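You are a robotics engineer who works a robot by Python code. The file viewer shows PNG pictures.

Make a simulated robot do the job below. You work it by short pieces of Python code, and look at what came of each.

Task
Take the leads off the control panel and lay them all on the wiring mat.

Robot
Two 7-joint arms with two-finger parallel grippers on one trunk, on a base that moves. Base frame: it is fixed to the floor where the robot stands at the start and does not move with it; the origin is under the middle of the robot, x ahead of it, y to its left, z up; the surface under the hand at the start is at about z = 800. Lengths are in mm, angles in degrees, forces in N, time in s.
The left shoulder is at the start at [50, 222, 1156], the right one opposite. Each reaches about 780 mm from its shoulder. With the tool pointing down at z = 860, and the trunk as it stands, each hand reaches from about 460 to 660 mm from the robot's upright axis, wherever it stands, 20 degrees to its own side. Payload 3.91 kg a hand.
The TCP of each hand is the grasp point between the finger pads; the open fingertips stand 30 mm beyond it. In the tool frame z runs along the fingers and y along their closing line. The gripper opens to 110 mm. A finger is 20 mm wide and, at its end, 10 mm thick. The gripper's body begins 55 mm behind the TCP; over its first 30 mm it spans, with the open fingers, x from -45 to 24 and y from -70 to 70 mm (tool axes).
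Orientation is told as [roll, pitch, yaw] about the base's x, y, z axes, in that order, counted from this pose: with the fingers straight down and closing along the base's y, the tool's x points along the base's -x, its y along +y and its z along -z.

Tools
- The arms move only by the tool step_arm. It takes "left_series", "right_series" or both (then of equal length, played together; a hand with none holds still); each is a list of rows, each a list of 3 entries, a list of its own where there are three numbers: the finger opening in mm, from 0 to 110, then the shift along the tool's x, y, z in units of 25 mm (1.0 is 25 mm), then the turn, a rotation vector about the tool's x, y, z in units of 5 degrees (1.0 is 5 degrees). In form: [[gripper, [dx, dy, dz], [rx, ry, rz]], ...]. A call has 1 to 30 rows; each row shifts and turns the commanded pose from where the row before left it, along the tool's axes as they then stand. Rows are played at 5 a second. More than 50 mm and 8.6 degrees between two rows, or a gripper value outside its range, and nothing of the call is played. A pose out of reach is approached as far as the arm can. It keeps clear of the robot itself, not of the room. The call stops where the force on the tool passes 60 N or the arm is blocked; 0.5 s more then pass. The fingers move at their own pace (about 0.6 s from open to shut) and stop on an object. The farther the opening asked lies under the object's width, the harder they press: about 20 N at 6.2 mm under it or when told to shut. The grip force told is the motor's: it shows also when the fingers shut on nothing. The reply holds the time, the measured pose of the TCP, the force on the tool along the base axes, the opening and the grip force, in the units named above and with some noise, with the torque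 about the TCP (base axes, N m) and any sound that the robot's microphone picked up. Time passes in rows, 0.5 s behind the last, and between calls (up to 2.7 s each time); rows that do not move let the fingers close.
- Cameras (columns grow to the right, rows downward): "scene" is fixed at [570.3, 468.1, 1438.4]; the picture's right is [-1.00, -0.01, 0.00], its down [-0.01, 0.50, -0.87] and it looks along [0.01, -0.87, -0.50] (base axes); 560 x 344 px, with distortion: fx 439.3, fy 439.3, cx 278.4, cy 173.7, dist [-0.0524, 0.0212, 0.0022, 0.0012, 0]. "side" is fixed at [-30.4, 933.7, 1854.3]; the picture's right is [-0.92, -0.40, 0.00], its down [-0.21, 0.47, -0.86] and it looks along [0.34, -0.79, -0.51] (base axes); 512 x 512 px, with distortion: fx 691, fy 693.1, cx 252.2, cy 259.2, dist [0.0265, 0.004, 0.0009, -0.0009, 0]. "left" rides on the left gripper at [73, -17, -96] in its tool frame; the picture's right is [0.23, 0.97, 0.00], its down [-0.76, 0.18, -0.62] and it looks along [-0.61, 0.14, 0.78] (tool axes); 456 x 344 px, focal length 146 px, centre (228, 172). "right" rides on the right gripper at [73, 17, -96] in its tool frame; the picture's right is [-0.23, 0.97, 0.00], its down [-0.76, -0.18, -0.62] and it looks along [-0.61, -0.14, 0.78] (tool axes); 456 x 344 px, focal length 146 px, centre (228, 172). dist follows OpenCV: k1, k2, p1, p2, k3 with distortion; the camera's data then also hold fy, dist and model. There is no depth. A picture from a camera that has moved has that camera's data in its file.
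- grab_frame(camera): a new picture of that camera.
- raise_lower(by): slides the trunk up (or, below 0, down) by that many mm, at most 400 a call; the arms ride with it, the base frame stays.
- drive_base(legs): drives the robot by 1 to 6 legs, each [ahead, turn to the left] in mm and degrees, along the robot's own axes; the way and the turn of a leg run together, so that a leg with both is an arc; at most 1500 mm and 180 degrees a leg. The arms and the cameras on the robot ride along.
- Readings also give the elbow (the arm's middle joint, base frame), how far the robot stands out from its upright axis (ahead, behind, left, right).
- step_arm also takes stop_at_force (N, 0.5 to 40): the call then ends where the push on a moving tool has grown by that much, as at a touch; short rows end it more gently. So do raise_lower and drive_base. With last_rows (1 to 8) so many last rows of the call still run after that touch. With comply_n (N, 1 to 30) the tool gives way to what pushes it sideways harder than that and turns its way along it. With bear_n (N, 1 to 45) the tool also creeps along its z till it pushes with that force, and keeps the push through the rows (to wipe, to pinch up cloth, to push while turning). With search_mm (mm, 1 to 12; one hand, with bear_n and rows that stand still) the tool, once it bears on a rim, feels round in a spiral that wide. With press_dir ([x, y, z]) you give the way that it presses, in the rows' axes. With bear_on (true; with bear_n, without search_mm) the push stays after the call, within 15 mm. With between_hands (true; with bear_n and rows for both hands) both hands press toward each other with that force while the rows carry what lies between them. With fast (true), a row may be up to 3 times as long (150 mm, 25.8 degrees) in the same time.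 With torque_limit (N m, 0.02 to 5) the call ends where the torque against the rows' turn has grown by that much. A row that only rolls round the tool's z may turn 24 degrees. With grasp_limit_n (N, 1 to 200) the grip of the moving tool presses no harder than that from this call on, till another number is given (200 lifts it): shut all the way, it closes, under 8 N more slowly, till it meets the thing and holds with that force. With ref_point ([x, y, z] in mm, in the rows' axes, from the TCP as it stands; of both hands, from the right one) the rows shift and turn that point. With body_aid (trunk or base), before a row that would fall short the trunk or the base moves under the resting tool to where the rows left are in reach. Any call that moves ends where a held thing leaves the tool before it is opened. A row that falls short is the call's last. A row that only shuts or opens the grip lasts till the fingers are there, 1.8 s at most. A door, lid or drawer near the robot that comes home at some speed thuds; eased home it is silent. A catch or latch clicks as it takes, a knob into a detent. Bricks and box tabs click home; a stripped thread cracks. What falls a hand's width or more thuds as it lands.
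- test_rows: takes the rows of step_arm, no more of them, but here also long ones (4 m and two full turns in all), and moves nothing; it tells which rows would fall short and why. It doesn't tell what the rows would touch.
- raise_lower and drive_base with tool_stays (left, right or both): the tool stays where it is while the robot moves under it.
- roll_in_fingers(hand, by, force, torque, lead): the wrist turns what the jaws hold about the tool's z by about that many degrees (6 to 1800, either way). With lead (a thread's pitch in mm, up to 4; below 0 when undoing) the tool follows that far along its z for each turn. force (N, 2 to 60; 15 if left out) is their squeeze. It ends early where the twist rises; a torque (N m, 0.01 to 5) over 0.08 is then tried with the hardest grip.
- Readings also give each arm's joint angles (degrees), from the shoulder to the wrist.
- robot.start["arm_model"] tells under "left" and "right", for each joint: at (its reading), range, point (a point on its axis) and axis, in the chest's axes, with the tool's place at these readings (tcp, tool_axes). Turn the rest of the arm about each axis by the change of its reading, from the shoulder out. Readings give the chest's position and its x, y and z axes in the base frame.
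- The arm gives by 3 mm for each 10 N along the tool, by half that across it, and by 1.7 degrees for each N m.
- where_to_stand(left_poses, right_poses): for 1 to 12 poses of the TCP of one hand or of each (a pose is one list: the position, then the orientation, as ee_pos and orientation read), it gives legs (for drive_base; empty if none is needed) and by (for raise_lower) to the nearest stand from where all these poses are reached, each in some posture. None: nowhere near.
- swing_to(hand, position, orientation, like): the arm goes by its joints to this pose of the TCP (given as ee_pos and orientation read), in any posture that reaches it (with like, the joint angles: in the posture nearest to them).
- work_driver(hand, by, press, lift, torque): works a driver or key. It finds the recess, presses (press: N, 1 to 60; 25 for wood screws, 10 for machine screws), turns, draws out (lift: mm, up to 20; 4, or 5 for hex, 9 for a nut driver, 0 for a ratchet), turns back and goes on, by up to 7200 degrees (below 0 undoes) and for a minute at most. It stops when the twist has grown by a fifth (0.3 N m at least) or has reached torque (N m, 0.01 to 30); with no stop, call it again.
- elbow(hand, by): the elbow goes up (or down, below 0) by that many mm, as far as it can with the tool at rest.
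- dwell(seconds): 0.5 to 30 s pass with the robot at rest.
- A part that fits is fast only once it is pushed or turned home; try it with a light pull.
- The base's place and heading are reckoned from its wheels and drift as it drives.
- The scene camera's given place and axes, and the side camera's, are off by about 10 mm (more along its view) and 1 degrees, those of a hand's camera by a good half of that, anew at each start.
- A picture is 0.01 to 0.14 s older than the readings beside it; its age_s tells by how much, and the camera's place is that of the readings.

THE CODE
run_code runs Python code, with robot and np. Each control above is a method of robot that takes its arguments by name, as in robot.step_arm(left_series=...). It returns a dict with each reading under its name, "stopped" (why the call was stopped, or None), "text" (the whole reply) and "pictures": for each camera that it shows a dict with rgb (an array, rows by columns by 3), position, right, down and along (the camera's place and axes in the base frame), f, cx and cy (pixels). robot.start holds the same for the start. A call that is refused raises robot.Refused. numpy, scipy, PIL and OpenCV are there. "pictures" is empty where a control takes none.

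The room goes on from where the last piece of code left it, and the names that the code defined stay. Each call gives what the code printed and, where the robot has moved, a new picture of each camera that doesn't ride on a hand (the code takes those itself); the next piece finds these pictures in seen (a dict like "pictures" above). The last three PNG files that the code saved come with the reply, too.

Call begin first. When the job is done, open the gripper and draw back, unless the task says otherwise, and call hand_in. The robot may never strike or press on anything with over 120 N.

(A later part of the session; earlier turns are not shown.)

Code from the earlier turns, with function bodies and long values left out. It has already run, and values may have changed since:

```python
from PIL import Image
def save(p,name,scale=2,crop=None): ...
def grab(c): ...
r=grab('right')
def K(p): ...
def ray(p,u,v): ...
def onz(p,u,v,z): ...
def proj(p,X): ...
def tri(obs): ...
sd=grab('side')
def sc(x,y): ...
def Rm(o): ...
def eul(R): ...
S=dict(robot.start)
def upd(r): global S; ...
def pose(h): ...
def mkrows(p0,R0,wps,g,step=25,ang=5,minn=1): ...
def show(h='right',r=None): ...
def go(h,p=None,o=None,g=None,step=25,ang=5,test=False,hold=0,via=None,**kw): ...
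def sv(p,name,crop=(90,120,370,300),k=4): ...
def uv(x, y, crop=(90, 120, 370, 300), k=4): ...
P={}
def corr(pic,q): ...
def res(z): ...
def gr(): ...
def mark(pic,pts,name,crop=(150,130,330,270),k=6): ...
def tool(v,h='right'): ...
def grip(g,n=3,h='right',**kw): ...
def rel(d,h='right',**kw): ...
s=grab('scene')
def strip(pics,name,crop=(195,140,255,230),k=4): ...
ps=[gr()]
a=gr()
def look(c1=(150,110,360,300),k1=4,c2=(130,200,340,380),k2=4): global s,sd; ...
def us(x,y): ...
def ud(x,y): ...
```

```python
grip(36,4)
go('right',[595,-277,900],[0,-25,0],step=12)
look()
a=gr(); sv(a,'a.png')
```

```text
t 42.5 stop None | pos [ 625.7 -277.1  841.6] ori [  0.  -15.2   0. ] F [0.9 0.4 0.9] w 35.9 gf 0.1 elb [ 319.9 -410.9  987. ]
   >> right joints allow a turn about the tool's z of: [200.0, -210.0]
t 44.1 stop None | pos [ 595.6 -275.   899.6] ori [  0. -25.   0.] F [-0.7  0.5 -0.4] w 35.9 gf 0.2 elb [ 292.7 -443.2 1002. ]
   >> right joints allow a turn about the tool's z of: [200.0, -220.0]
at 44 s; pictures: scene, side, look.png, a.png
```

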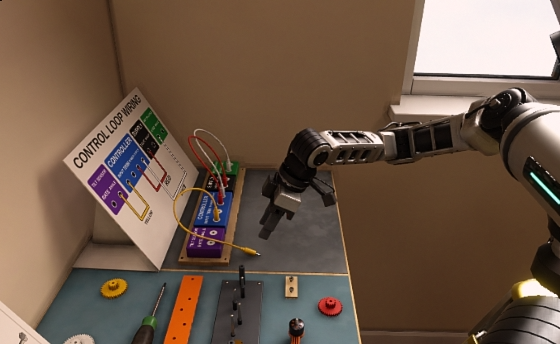

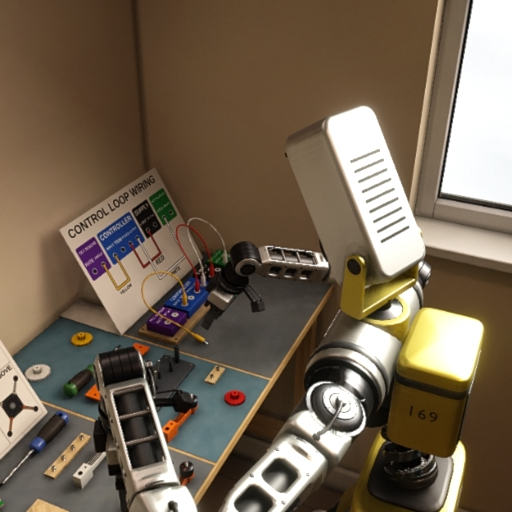

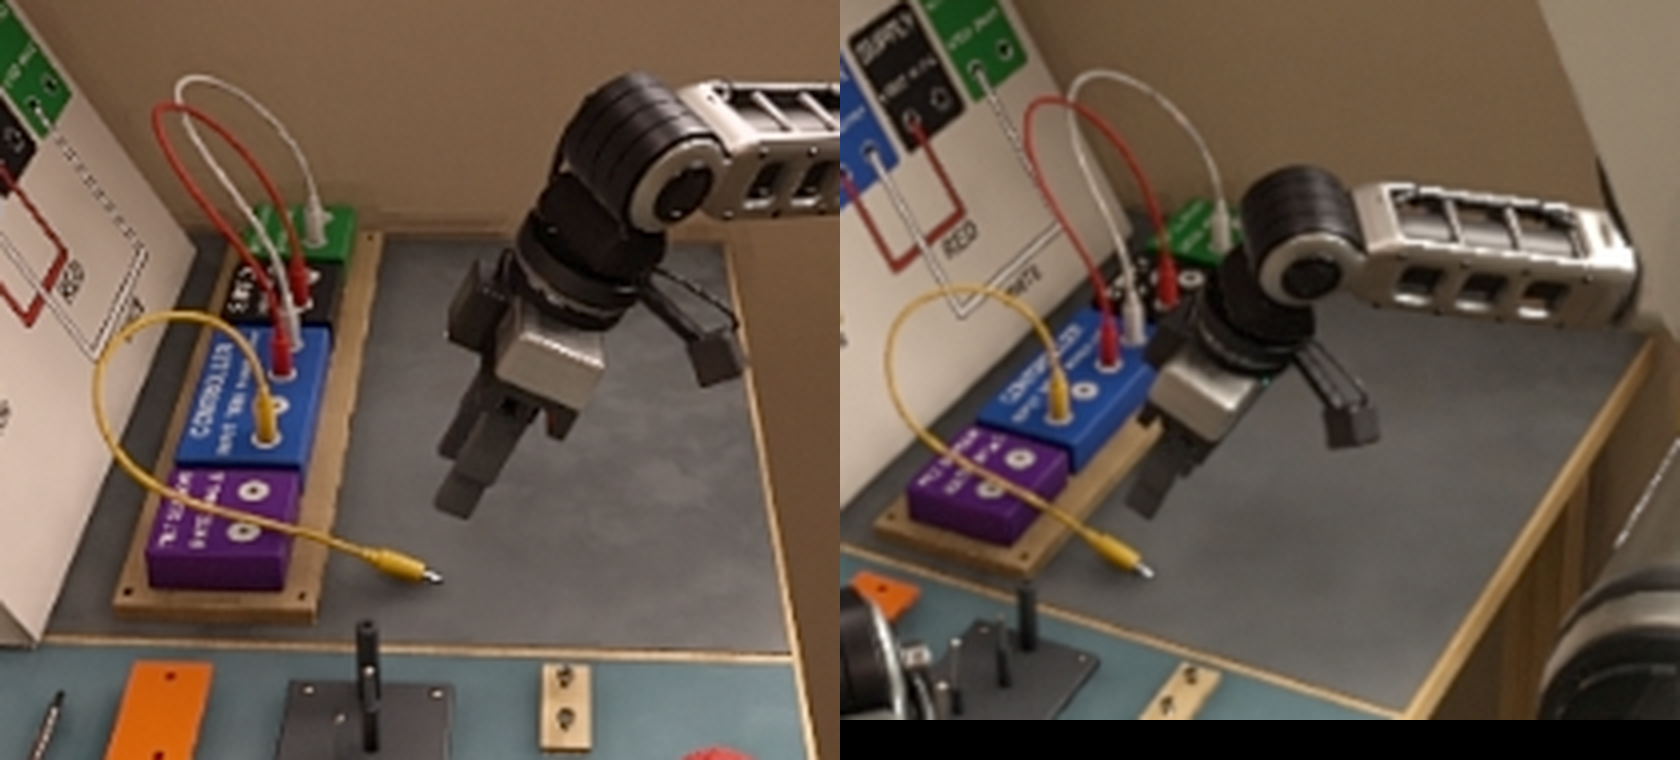

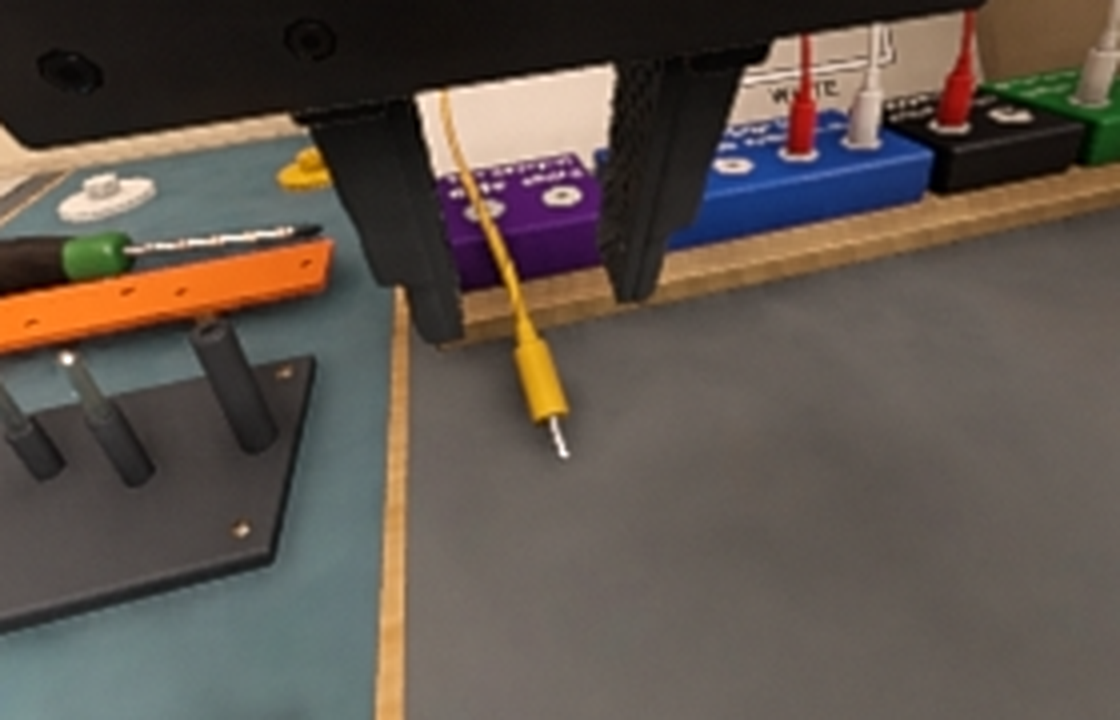

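```python
go('right',[650,-355,905],[0,-45,0],g=26,step=15)
go('right',[685,-355,878],[0,-45,0],step=10,hold=2)
a=gr(); mark(a,[P['y2'],P['y2']+[0,0,26],tool([0,0,20])],'a.png')
go('right',[712,-355,871.5],[0,-45,0],step=6,hold=2,stop_at_force=6)
b=gr(); mark(b,[P['y2'],P['y2']+[0,0,26],tool([0,0,20])],'b.png')
```

```text
t 46.1 stop None | pos [ 650.1 -355.7  906.7] ori [ -0.2 -44.9   0.2] F [-0.4  0.2  0.3] w 26.0 gf 0.0 elb [ 250.6 -468.8 1014.5]
   >> right joints allow a turn about the tool's z of: [220.0, -230.0]
t 47.6 stop None | pos [ 683.  -355.6  877. ] ori [ -0.1 -44.9   0.1] F [ 0.  -0.5 -0.3] w 26.0 gf 0.0 elb [ 274.9 -445.1  989.6]
   >> right joints allow a turn about the tool's z of: [220.0, -260.0]
t 49.4 stop None | pos [ 712.4 -354.   872.4] ori [ -0.1 -44.9   0.1] F [-0.3 -0.1 -0.3] w 26.0 gf 0.0 elb [ 298.4 -427.6  990.3]
   >> right joints allow a turn about the tool's z of: [220.0, -260.0]
at 49 s; pictures: scene, side, a.png, b.png
```

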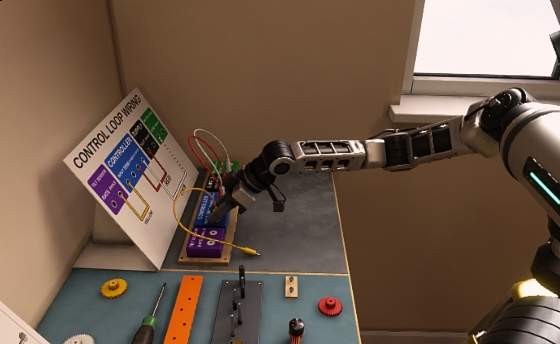

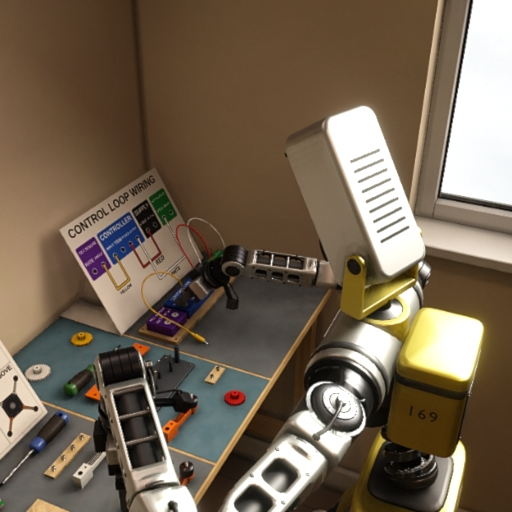

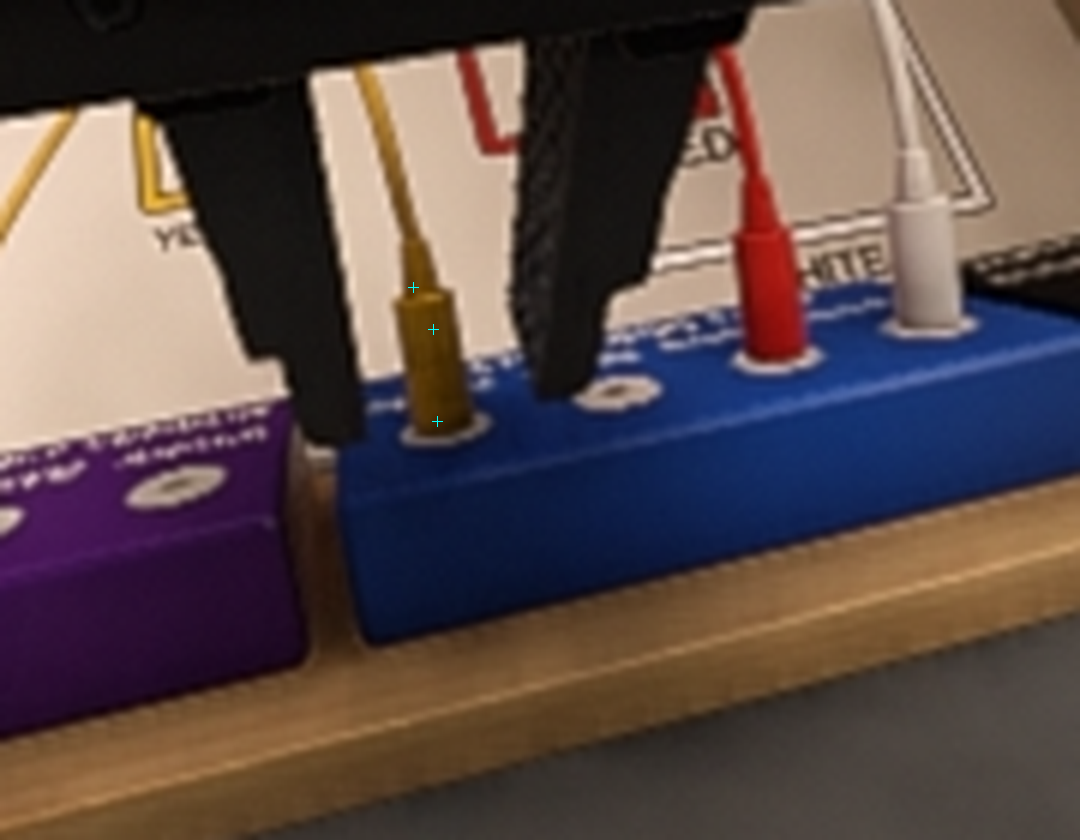

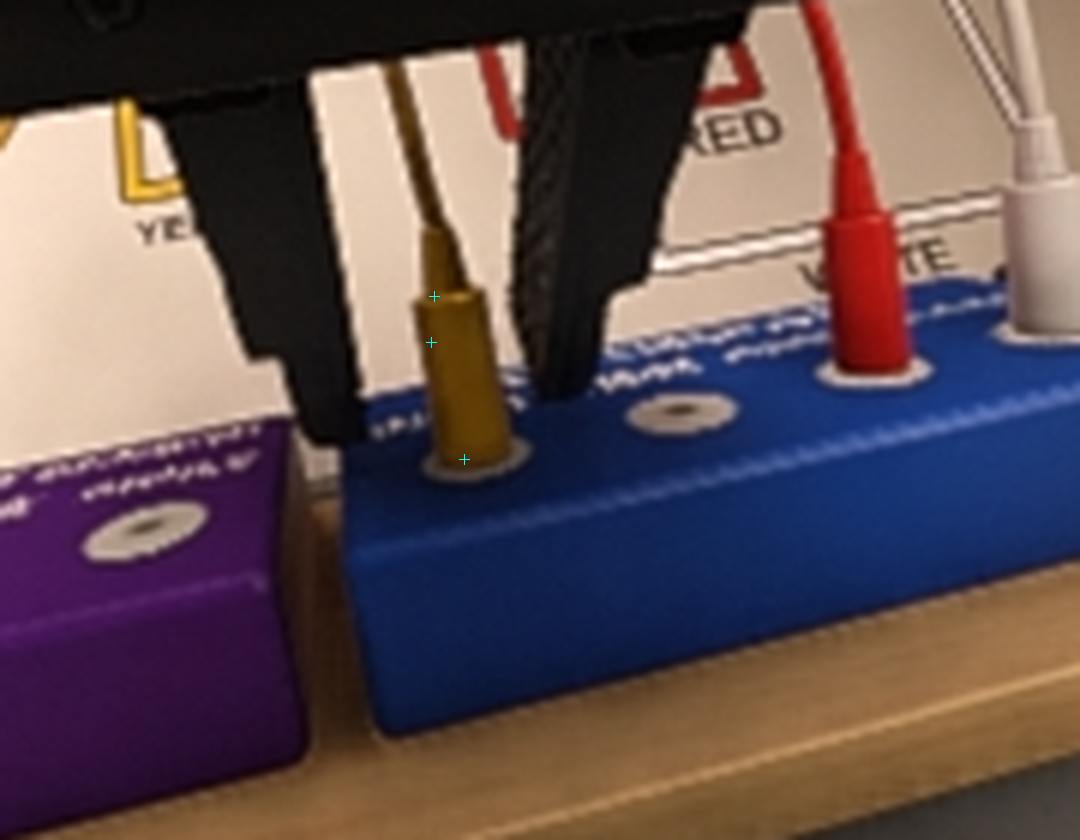

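```python
rel([0.5,-1.5,-1.5],step=2,hold=2,stop_at_force=6)
grip(0,5)
ps=[gr()]
for i in range(4):
    rel([0,0,3],step=1.5,stop_at_force=25,hold=2); ps.append(gr())
strip(ps,'a.png')
```

```text
t 50.4 stop None | pos [ 713.8 -355.3  870.5] ori [ -0.1 -44.9   0.1] F [-0.4  0.1 -0.1] w 26.0 gf 0.1 elb [ 300.3 -427.7  990.7]
   >> right joints allow a turn about the tool's z of: [220.0, -260.0]
t 51.8 stop None | pos [ 713.8 -355.5  870.6] ori [  0.4 -45.   -0.4] F [-0.3  0.7 -0.2] w 10.6 gf 20.4 elb [ 298.4 -428.4  986. ]
   >> right joints allow a turn about the tool's z of: [220.0, -260.0]
t 52.8 stop None | pos [ 714.  -355.6  870.7] ori [  0.4 -44.9  -0.5] F [ 0.2  0.6 -4.1] w 10.5 gf 19.8 elb [ 297.8 -429.2  991. ]
   >> right joints allow a turn about the tool's z of: [220.0, -260.0]
t 53.8 stop None | pos [ 715.3 -354.9  872.7] ori [  0.3 -44.8  -0.5] F [-2.  0. -9.] w 10.5 gf 19.8 elb [ 297.8 -429.2  991. ]
   >> right joints allow a turn about the tool's z of: [220.0, -260.0]
t 54.8 stop None | pos [ 713.3 -356.   881.5] ori [  0.4 -45.1  -0.5] F [-4.   0.2 -0.2] w 10.1 gf 19.9 elb [ 302.5 -430.8  990.5]
   >> right joints allow a turn about the tool's z of: [220.0, -260.0]
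   >> heard: pop
t 56.1 stop None | pos [ 713.1 -356.5  882.8] ori [  0.4 -45.2  -0.4] F [0.9 1.4 0.9] w 10.1 gf 20.2 elb [ 296.8 -430.8  991. ]
   >> right joints allow a turn about the tool's z of: [220.0, -260.0]
at 56 s; pictures: scene, side, a.png
```

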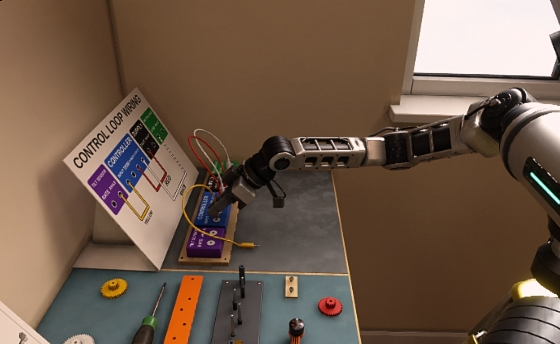

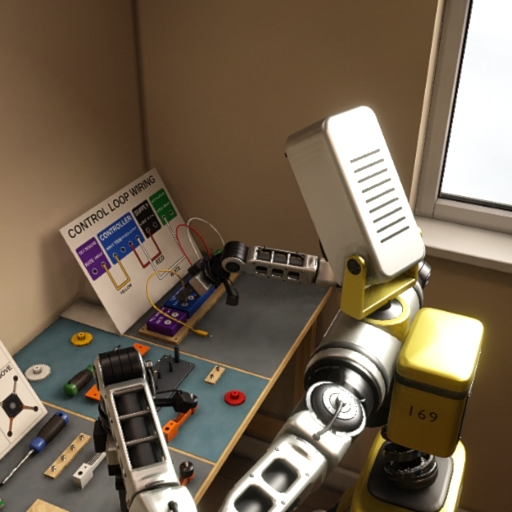

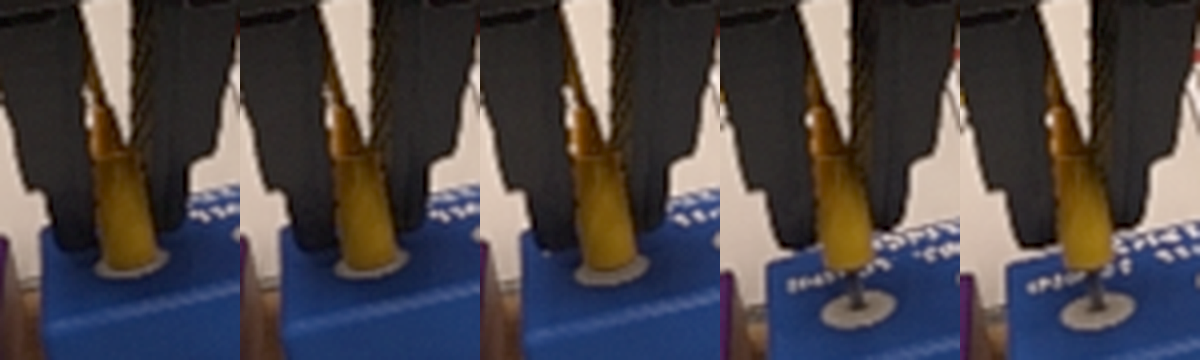

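```python
rel([0,0,25],step=5,stop_at_force=10)
go('right',[600,-355,930],[0,-45,0],step=10,stop_at_force=6)
look()
```

```text
t 57.6 stop None | pos [ 714.4 -356.2  907. ] ori [  0.3 -45.   -0.5] F [ 0.6  0.2 -1. ] w 10.1 gf 20.3 elb [ 302.3 -433.8  999. ]
   >> right joints allow a turn about the tool's z of: [220.0, -220.0]
t 62.7 stop None | pos [ 598.2 -354.3  928.8] ori [  0.4 -45.2  -0.4] F [-0.3 -0.2 -1.5] w 10.1 gf 19.4 elb [ 212.2 -494.4 1053.9]
   >> right joints allow a turn about the tool's z of: [220.0, -220.0]
at 63 s; pictures: scene, side, look.png
```

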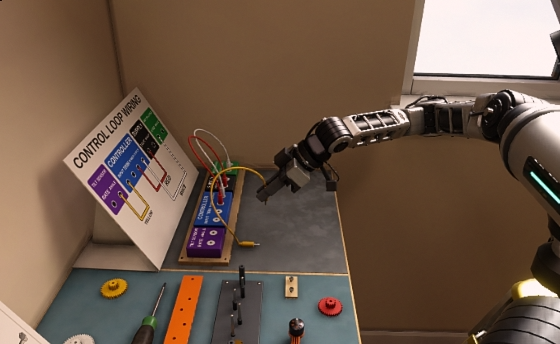

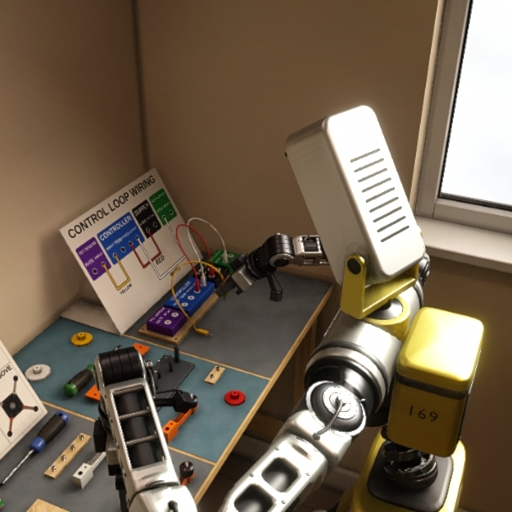

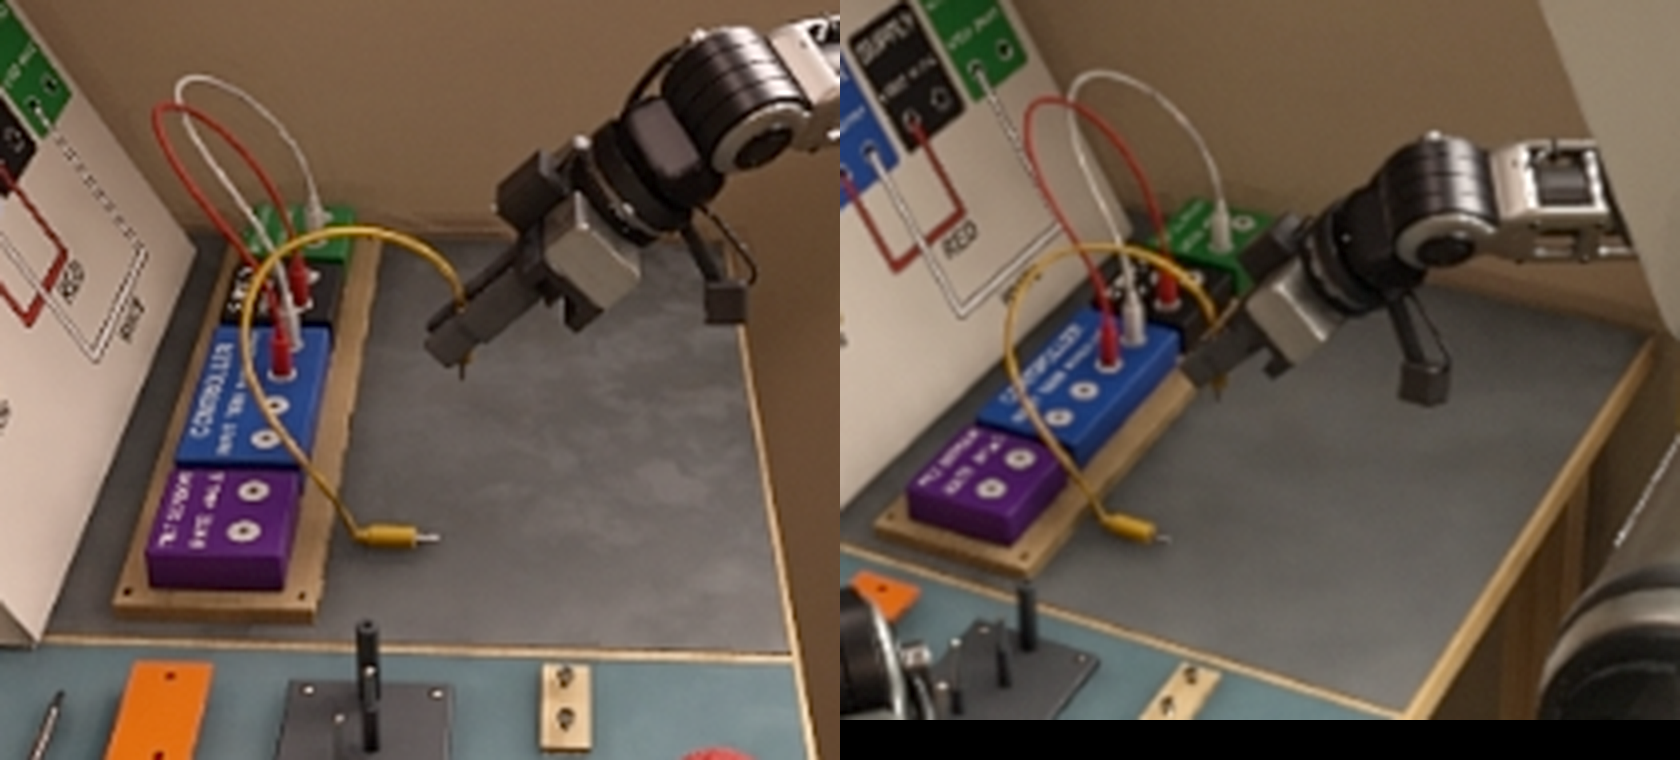

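```python
print('sill',tri([(s,391,110),(r,150/2,195/2)]))
print('free plug',tri([(s,*us(392,537)),(sd,*ud(1130,528))]))
go('right',[500,-400,1080],[0,0,60],test=True)
print(robot.test_rows(right_series=mkrows(*pose('right'),[(np.array([500,-400,1080.]),Rm([0,0,60])),(np.array([490,-560,845.]),Rm([0,25,90]))],0,step=50,ang=8))['text'])
```

```text
sill (array([ 285. , -597.3, 1010.5]), [10.0, 10.0])
free plug (array([ 650.8, -306.5,  803.8]), [3.0, 3.0])
every row is in reach
every row is in reach
at 63 s; pictures: scene, side
```

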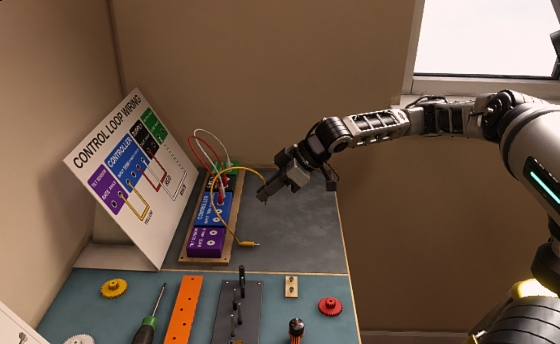

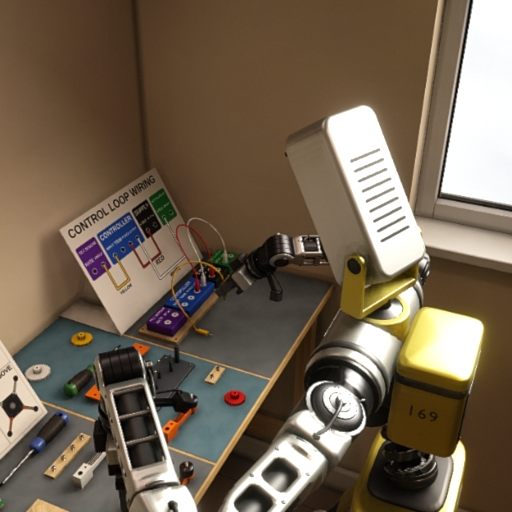

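```python
go('right',[550,-380,1010],[0,-15,20],step=12,ang=3)
go('right',[510,-400,1090],[0,5,60],step=12,ang=3,hold=4)
look()
```

```text
t 65.8 stop None | pos [ 549.9 -379.5 1011.7] ori [ -0.2 -14.9  20.2] F [ 0.2 -0.8 -0.4] w 10.1 gf 20.2 elb [ 257.8 -498.2 1086.4]
   >> right joints allow a turn about the tool's z of: [170.0, -170.0]
t 69.7 stop None | pos [ 510.5 -401.2 1090.2] ori [ 0.1  5.2 60.2] F [ 0.5  0.2 -0.2] w 10.1 gf 20.3 elb [ 276.6 -500.  1173.7]
   >> right joints allow a turn about the tool's z of: [200.0, -140.0]
at 70 s; pictures: scene, side, look.png
```

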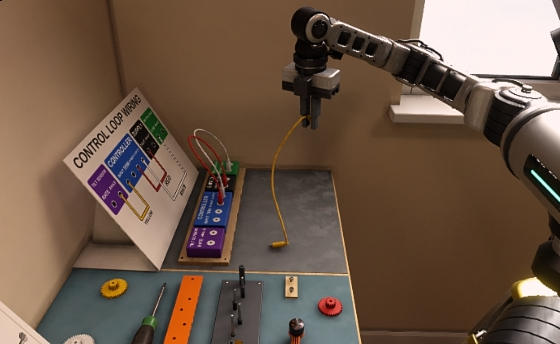

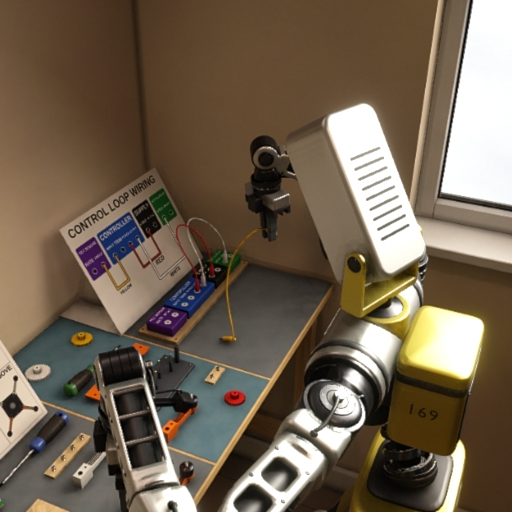

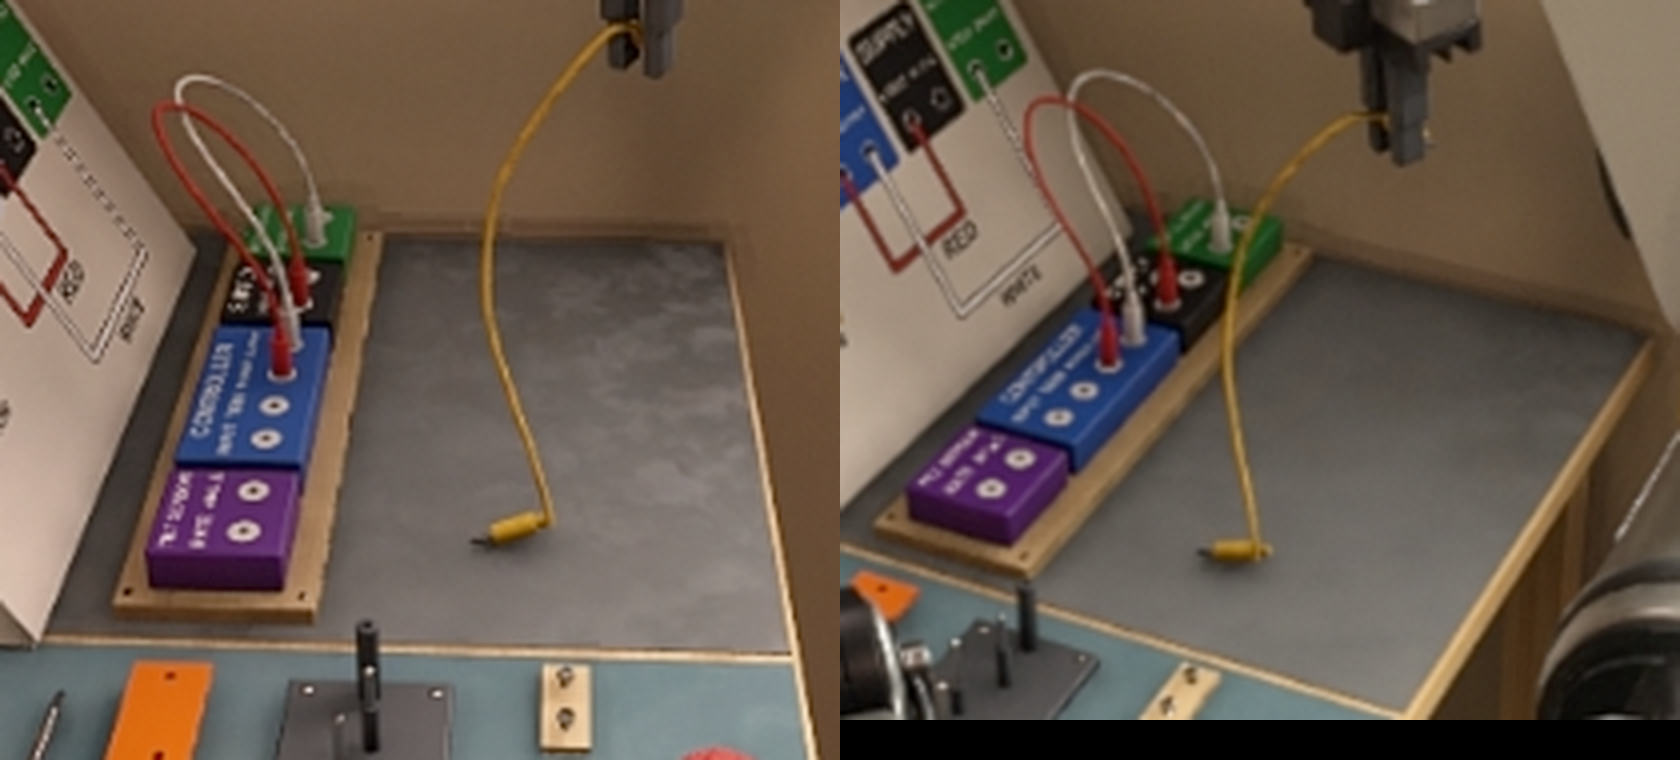

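```python
go('right',[490,-365,1100],[0,20,90],step=8,ang=3,hold=5)
look(); 
```

```text
t 75.7 stop None | pos [ 491.2 -364.1 1099.7] ori [-0.3 19.8 89.6] F [ 0.1 -0.8 -0.1] w 10.1 gf 20.2 elb [ 284.8 -490.8 1214.9]
   >> right joints allow a turn about the tool's z of: [220.0, -120.0]
at 76 s; pictures: scene, side, look.png
```

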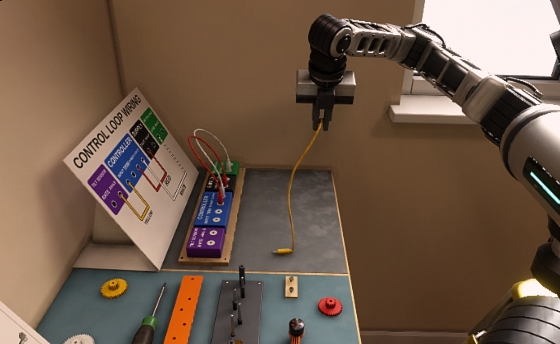

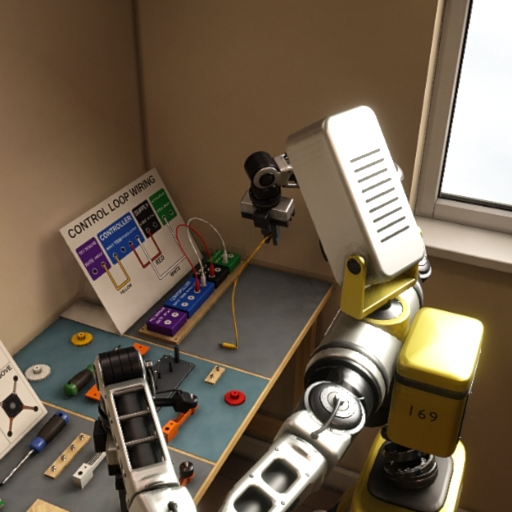

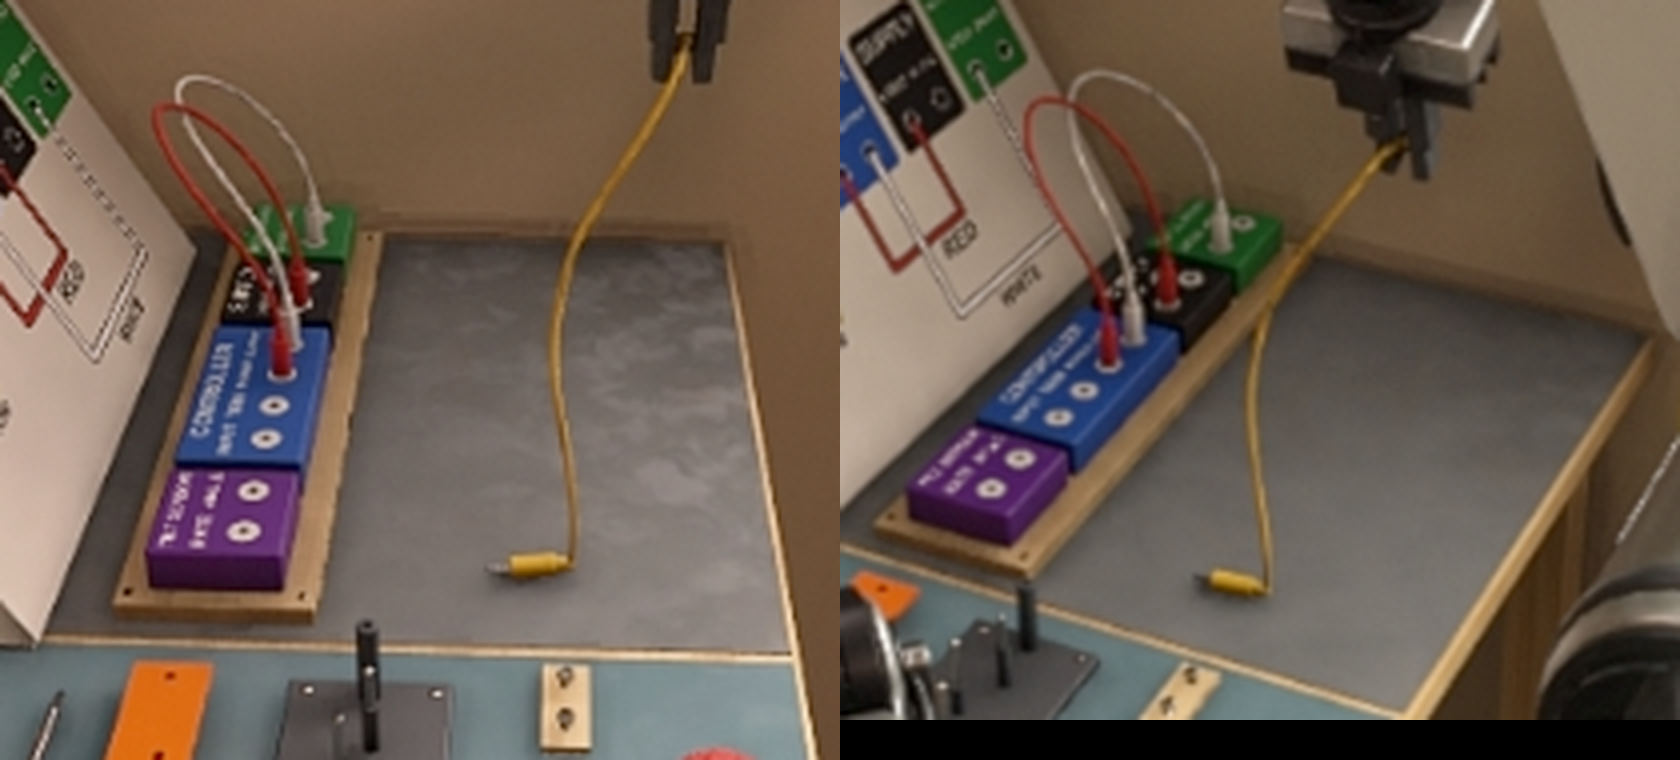

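```python
go('right',[425,-355,1105],[0,20,90],test=True)
go('right',[425,-355,1105],[0,20,90],step=6,ang=3,hold=5)
look(); 
```

```text
every row is in reach
t 79.6 stop None | pos [ 424.1 -355.5 1104.2] ori [ 0.1 20.2 90.2] F [-0.4 -1.1 -0.7] w 10.1 gf 19.8 elb [ 239.7 -502.3 1226.9]
   >> right joints allow a turn about the tool's z of: [210.0, -130.0]
at 80 s; pictures: scene, side, look.png
```

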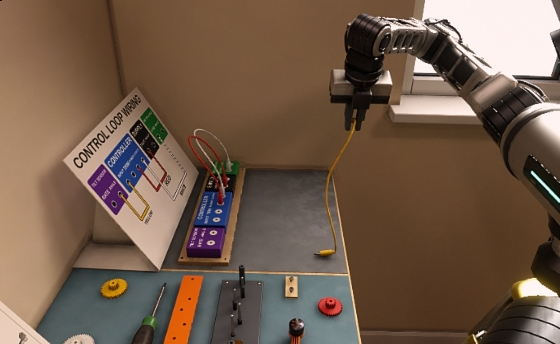

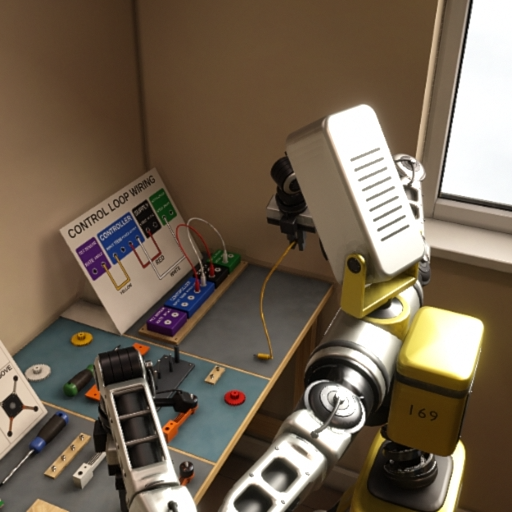

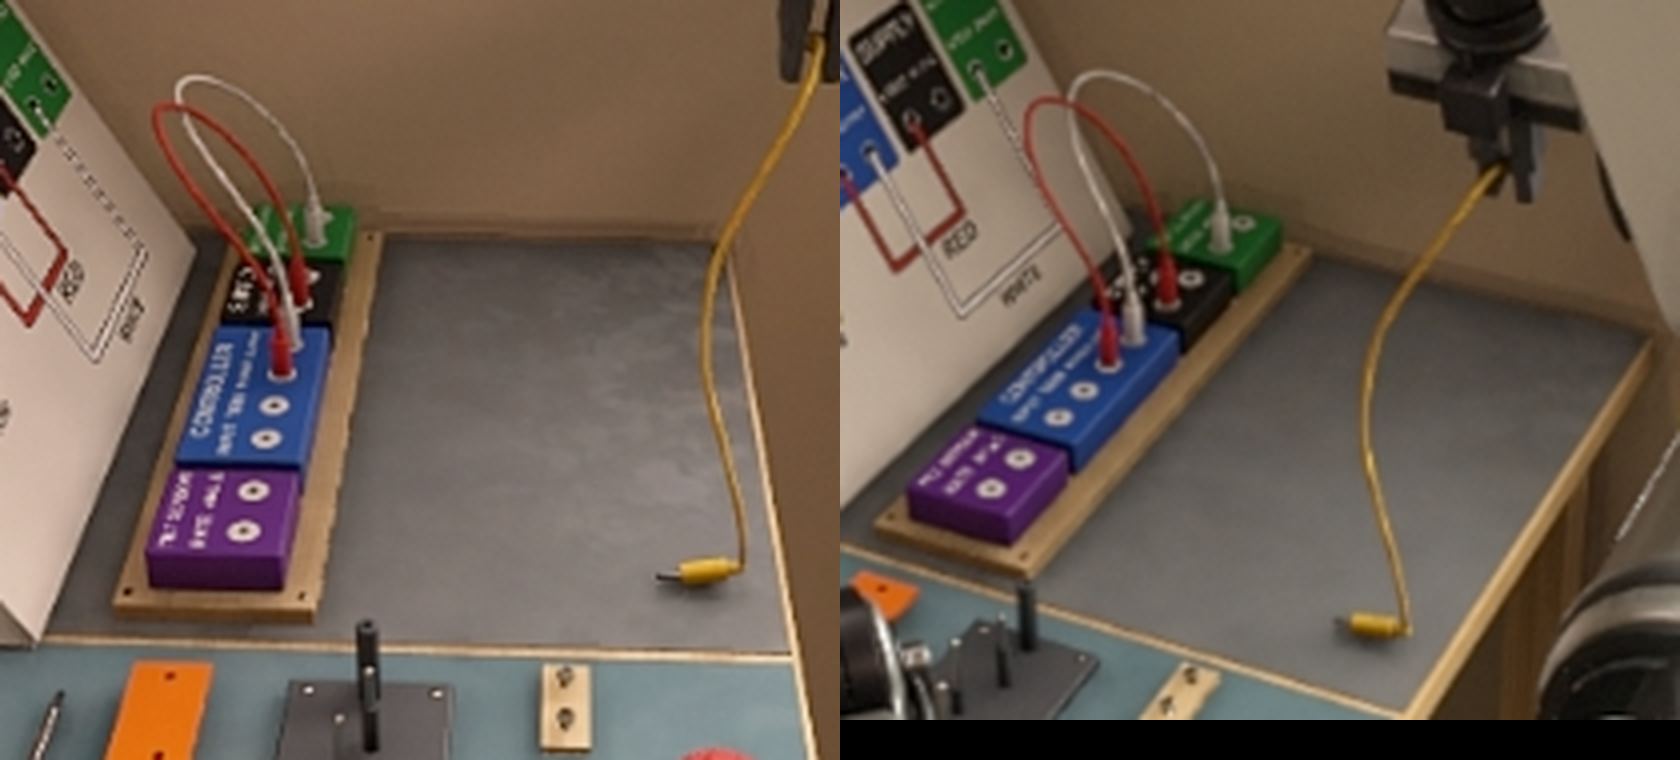

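```python
go('right',[465,-355,1108],[0,20,90],step=4,ang=3,hold=5)
look(); 
```

```text
t 82.9 stop None | pos [ 464.7 -355.4 1108.1] ori [ 0.1 20.2 90.2] F [-0.2 -0.4 -0.5] w 10.1 gf 20.1 elb [ 262.9 -491.5 1241.9]
   >> right joints allow a turn about the tool's z of: [220.0, -120.0]
at 83 s; pictures: scene, side, look.png
```

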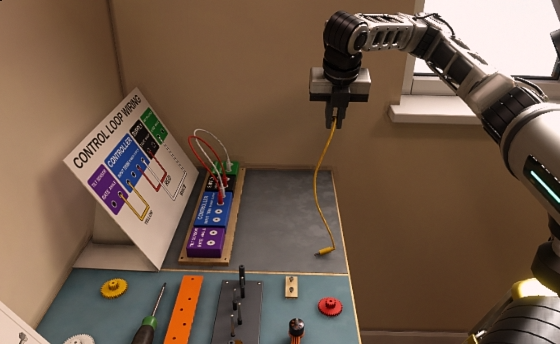

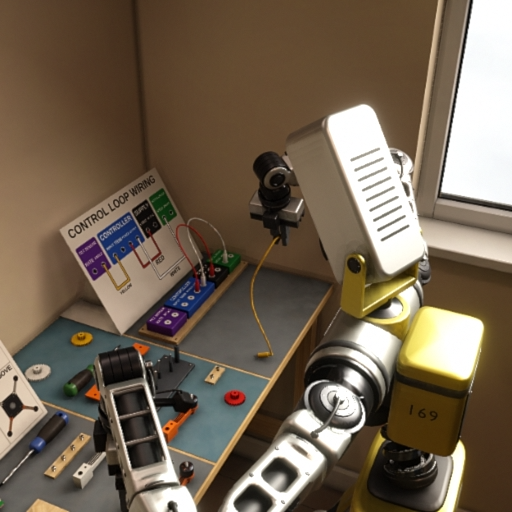

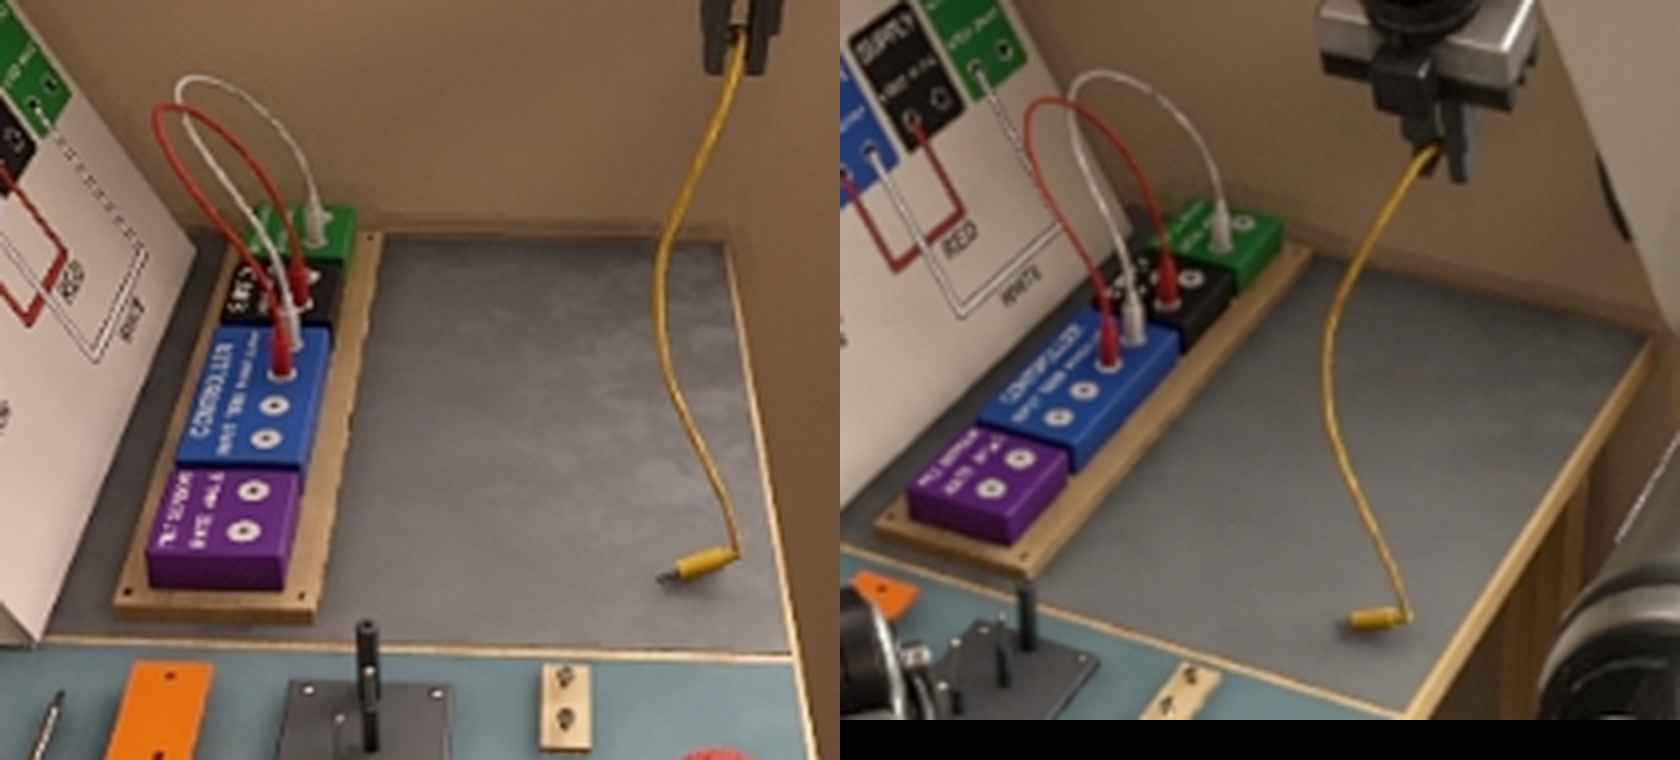

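```python
go('right',[470,-360,1160],[0,20,90],step=4,ang=3,hold=8)
look(); 
```

```text
t 87.4 stop None | pos [ 471.  -360.  1159.7] ori [ 0.1 19.7 90.3] F [ 0.6 -0.8 -0.2] w 10.1 gf 20.0 elb [ 261.9 -482.7 1269.5]
   >> right joints allow a turn about the tool's z of: [220.0, -120.0]
at 88 s; pictures: scene, side, look.png
```

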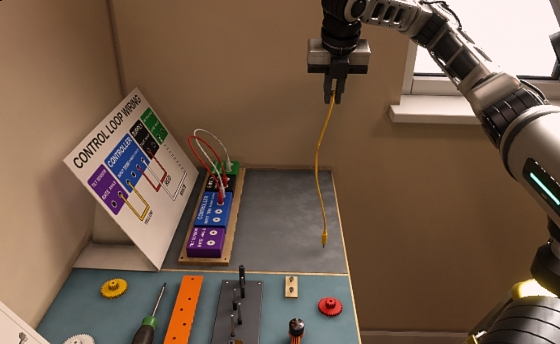

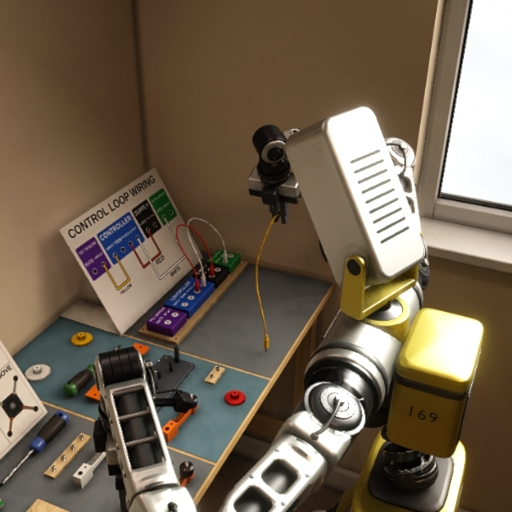

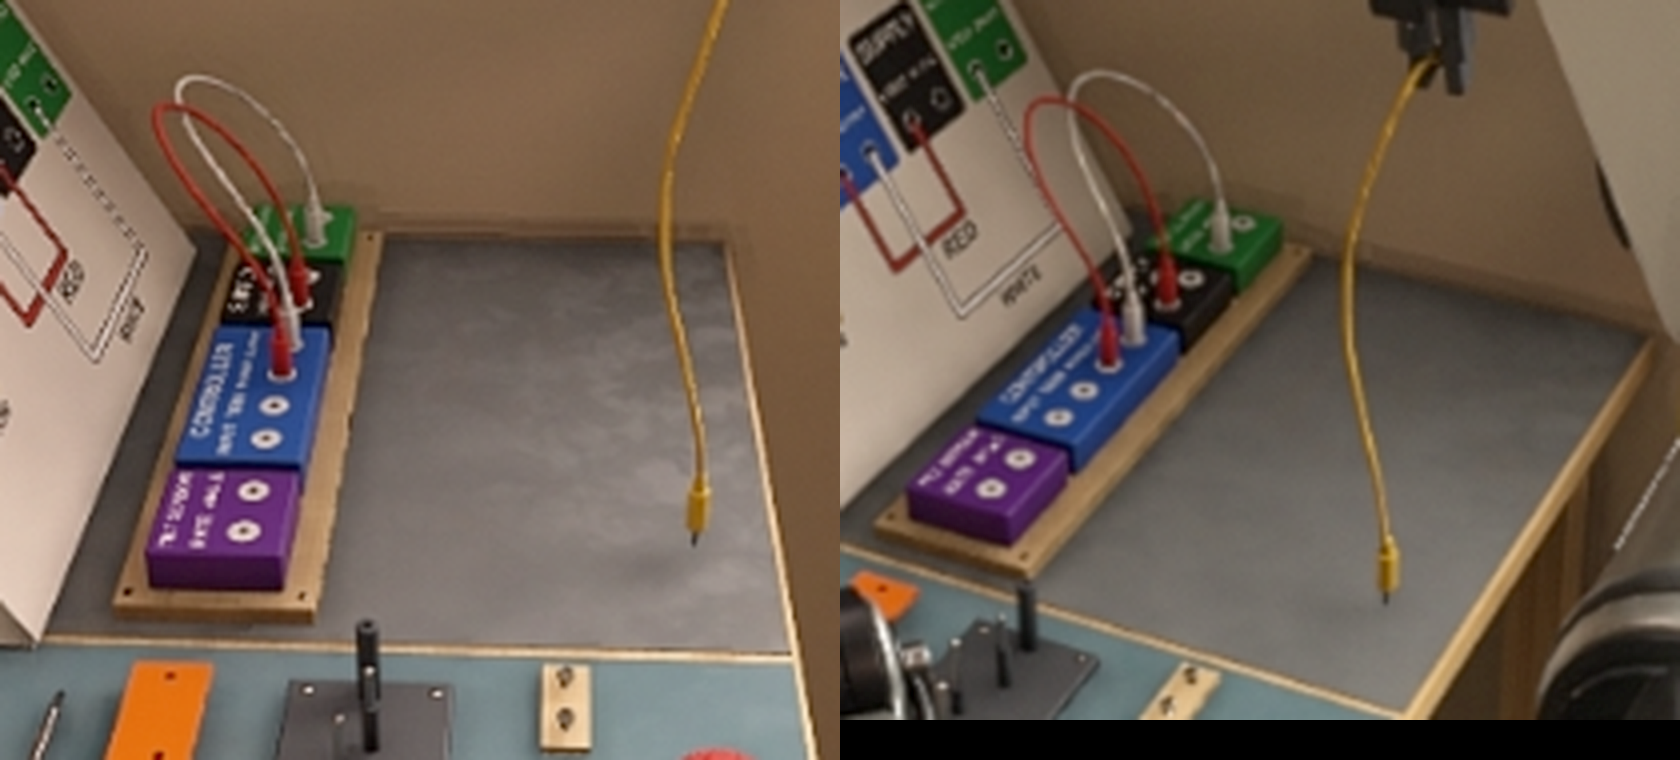

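```python
tip=tri([(s,*us(694,545)),(sd,*ud(1385,603))]); print(tip)
via=[([482,-345,1150],[0,20,90]),([485,-365,1120],[0,20,90]),([485,-420,1070],[0,22,90])]
go('right',[485,-480,1000],[0,25,90],via=via,step=8,ang=3,hold=3)
look()
```

```text
(array([ 479.5, -315.3,  792.4]), [3.4, 3.4])
t 94.9 stop None | pos [ 484.8 -480.4 1001. ] ori [-0.1 25.3 89.6] F [ 0.2  0.6 -0.1] w 10.1 gf 20.1 elb [ 218.2 -515.9 1185.3]
   >> right joints allow a turn about the tool's z of: [230.0, -110.0]
at 95 s; pictures: scene, side, look.png
```

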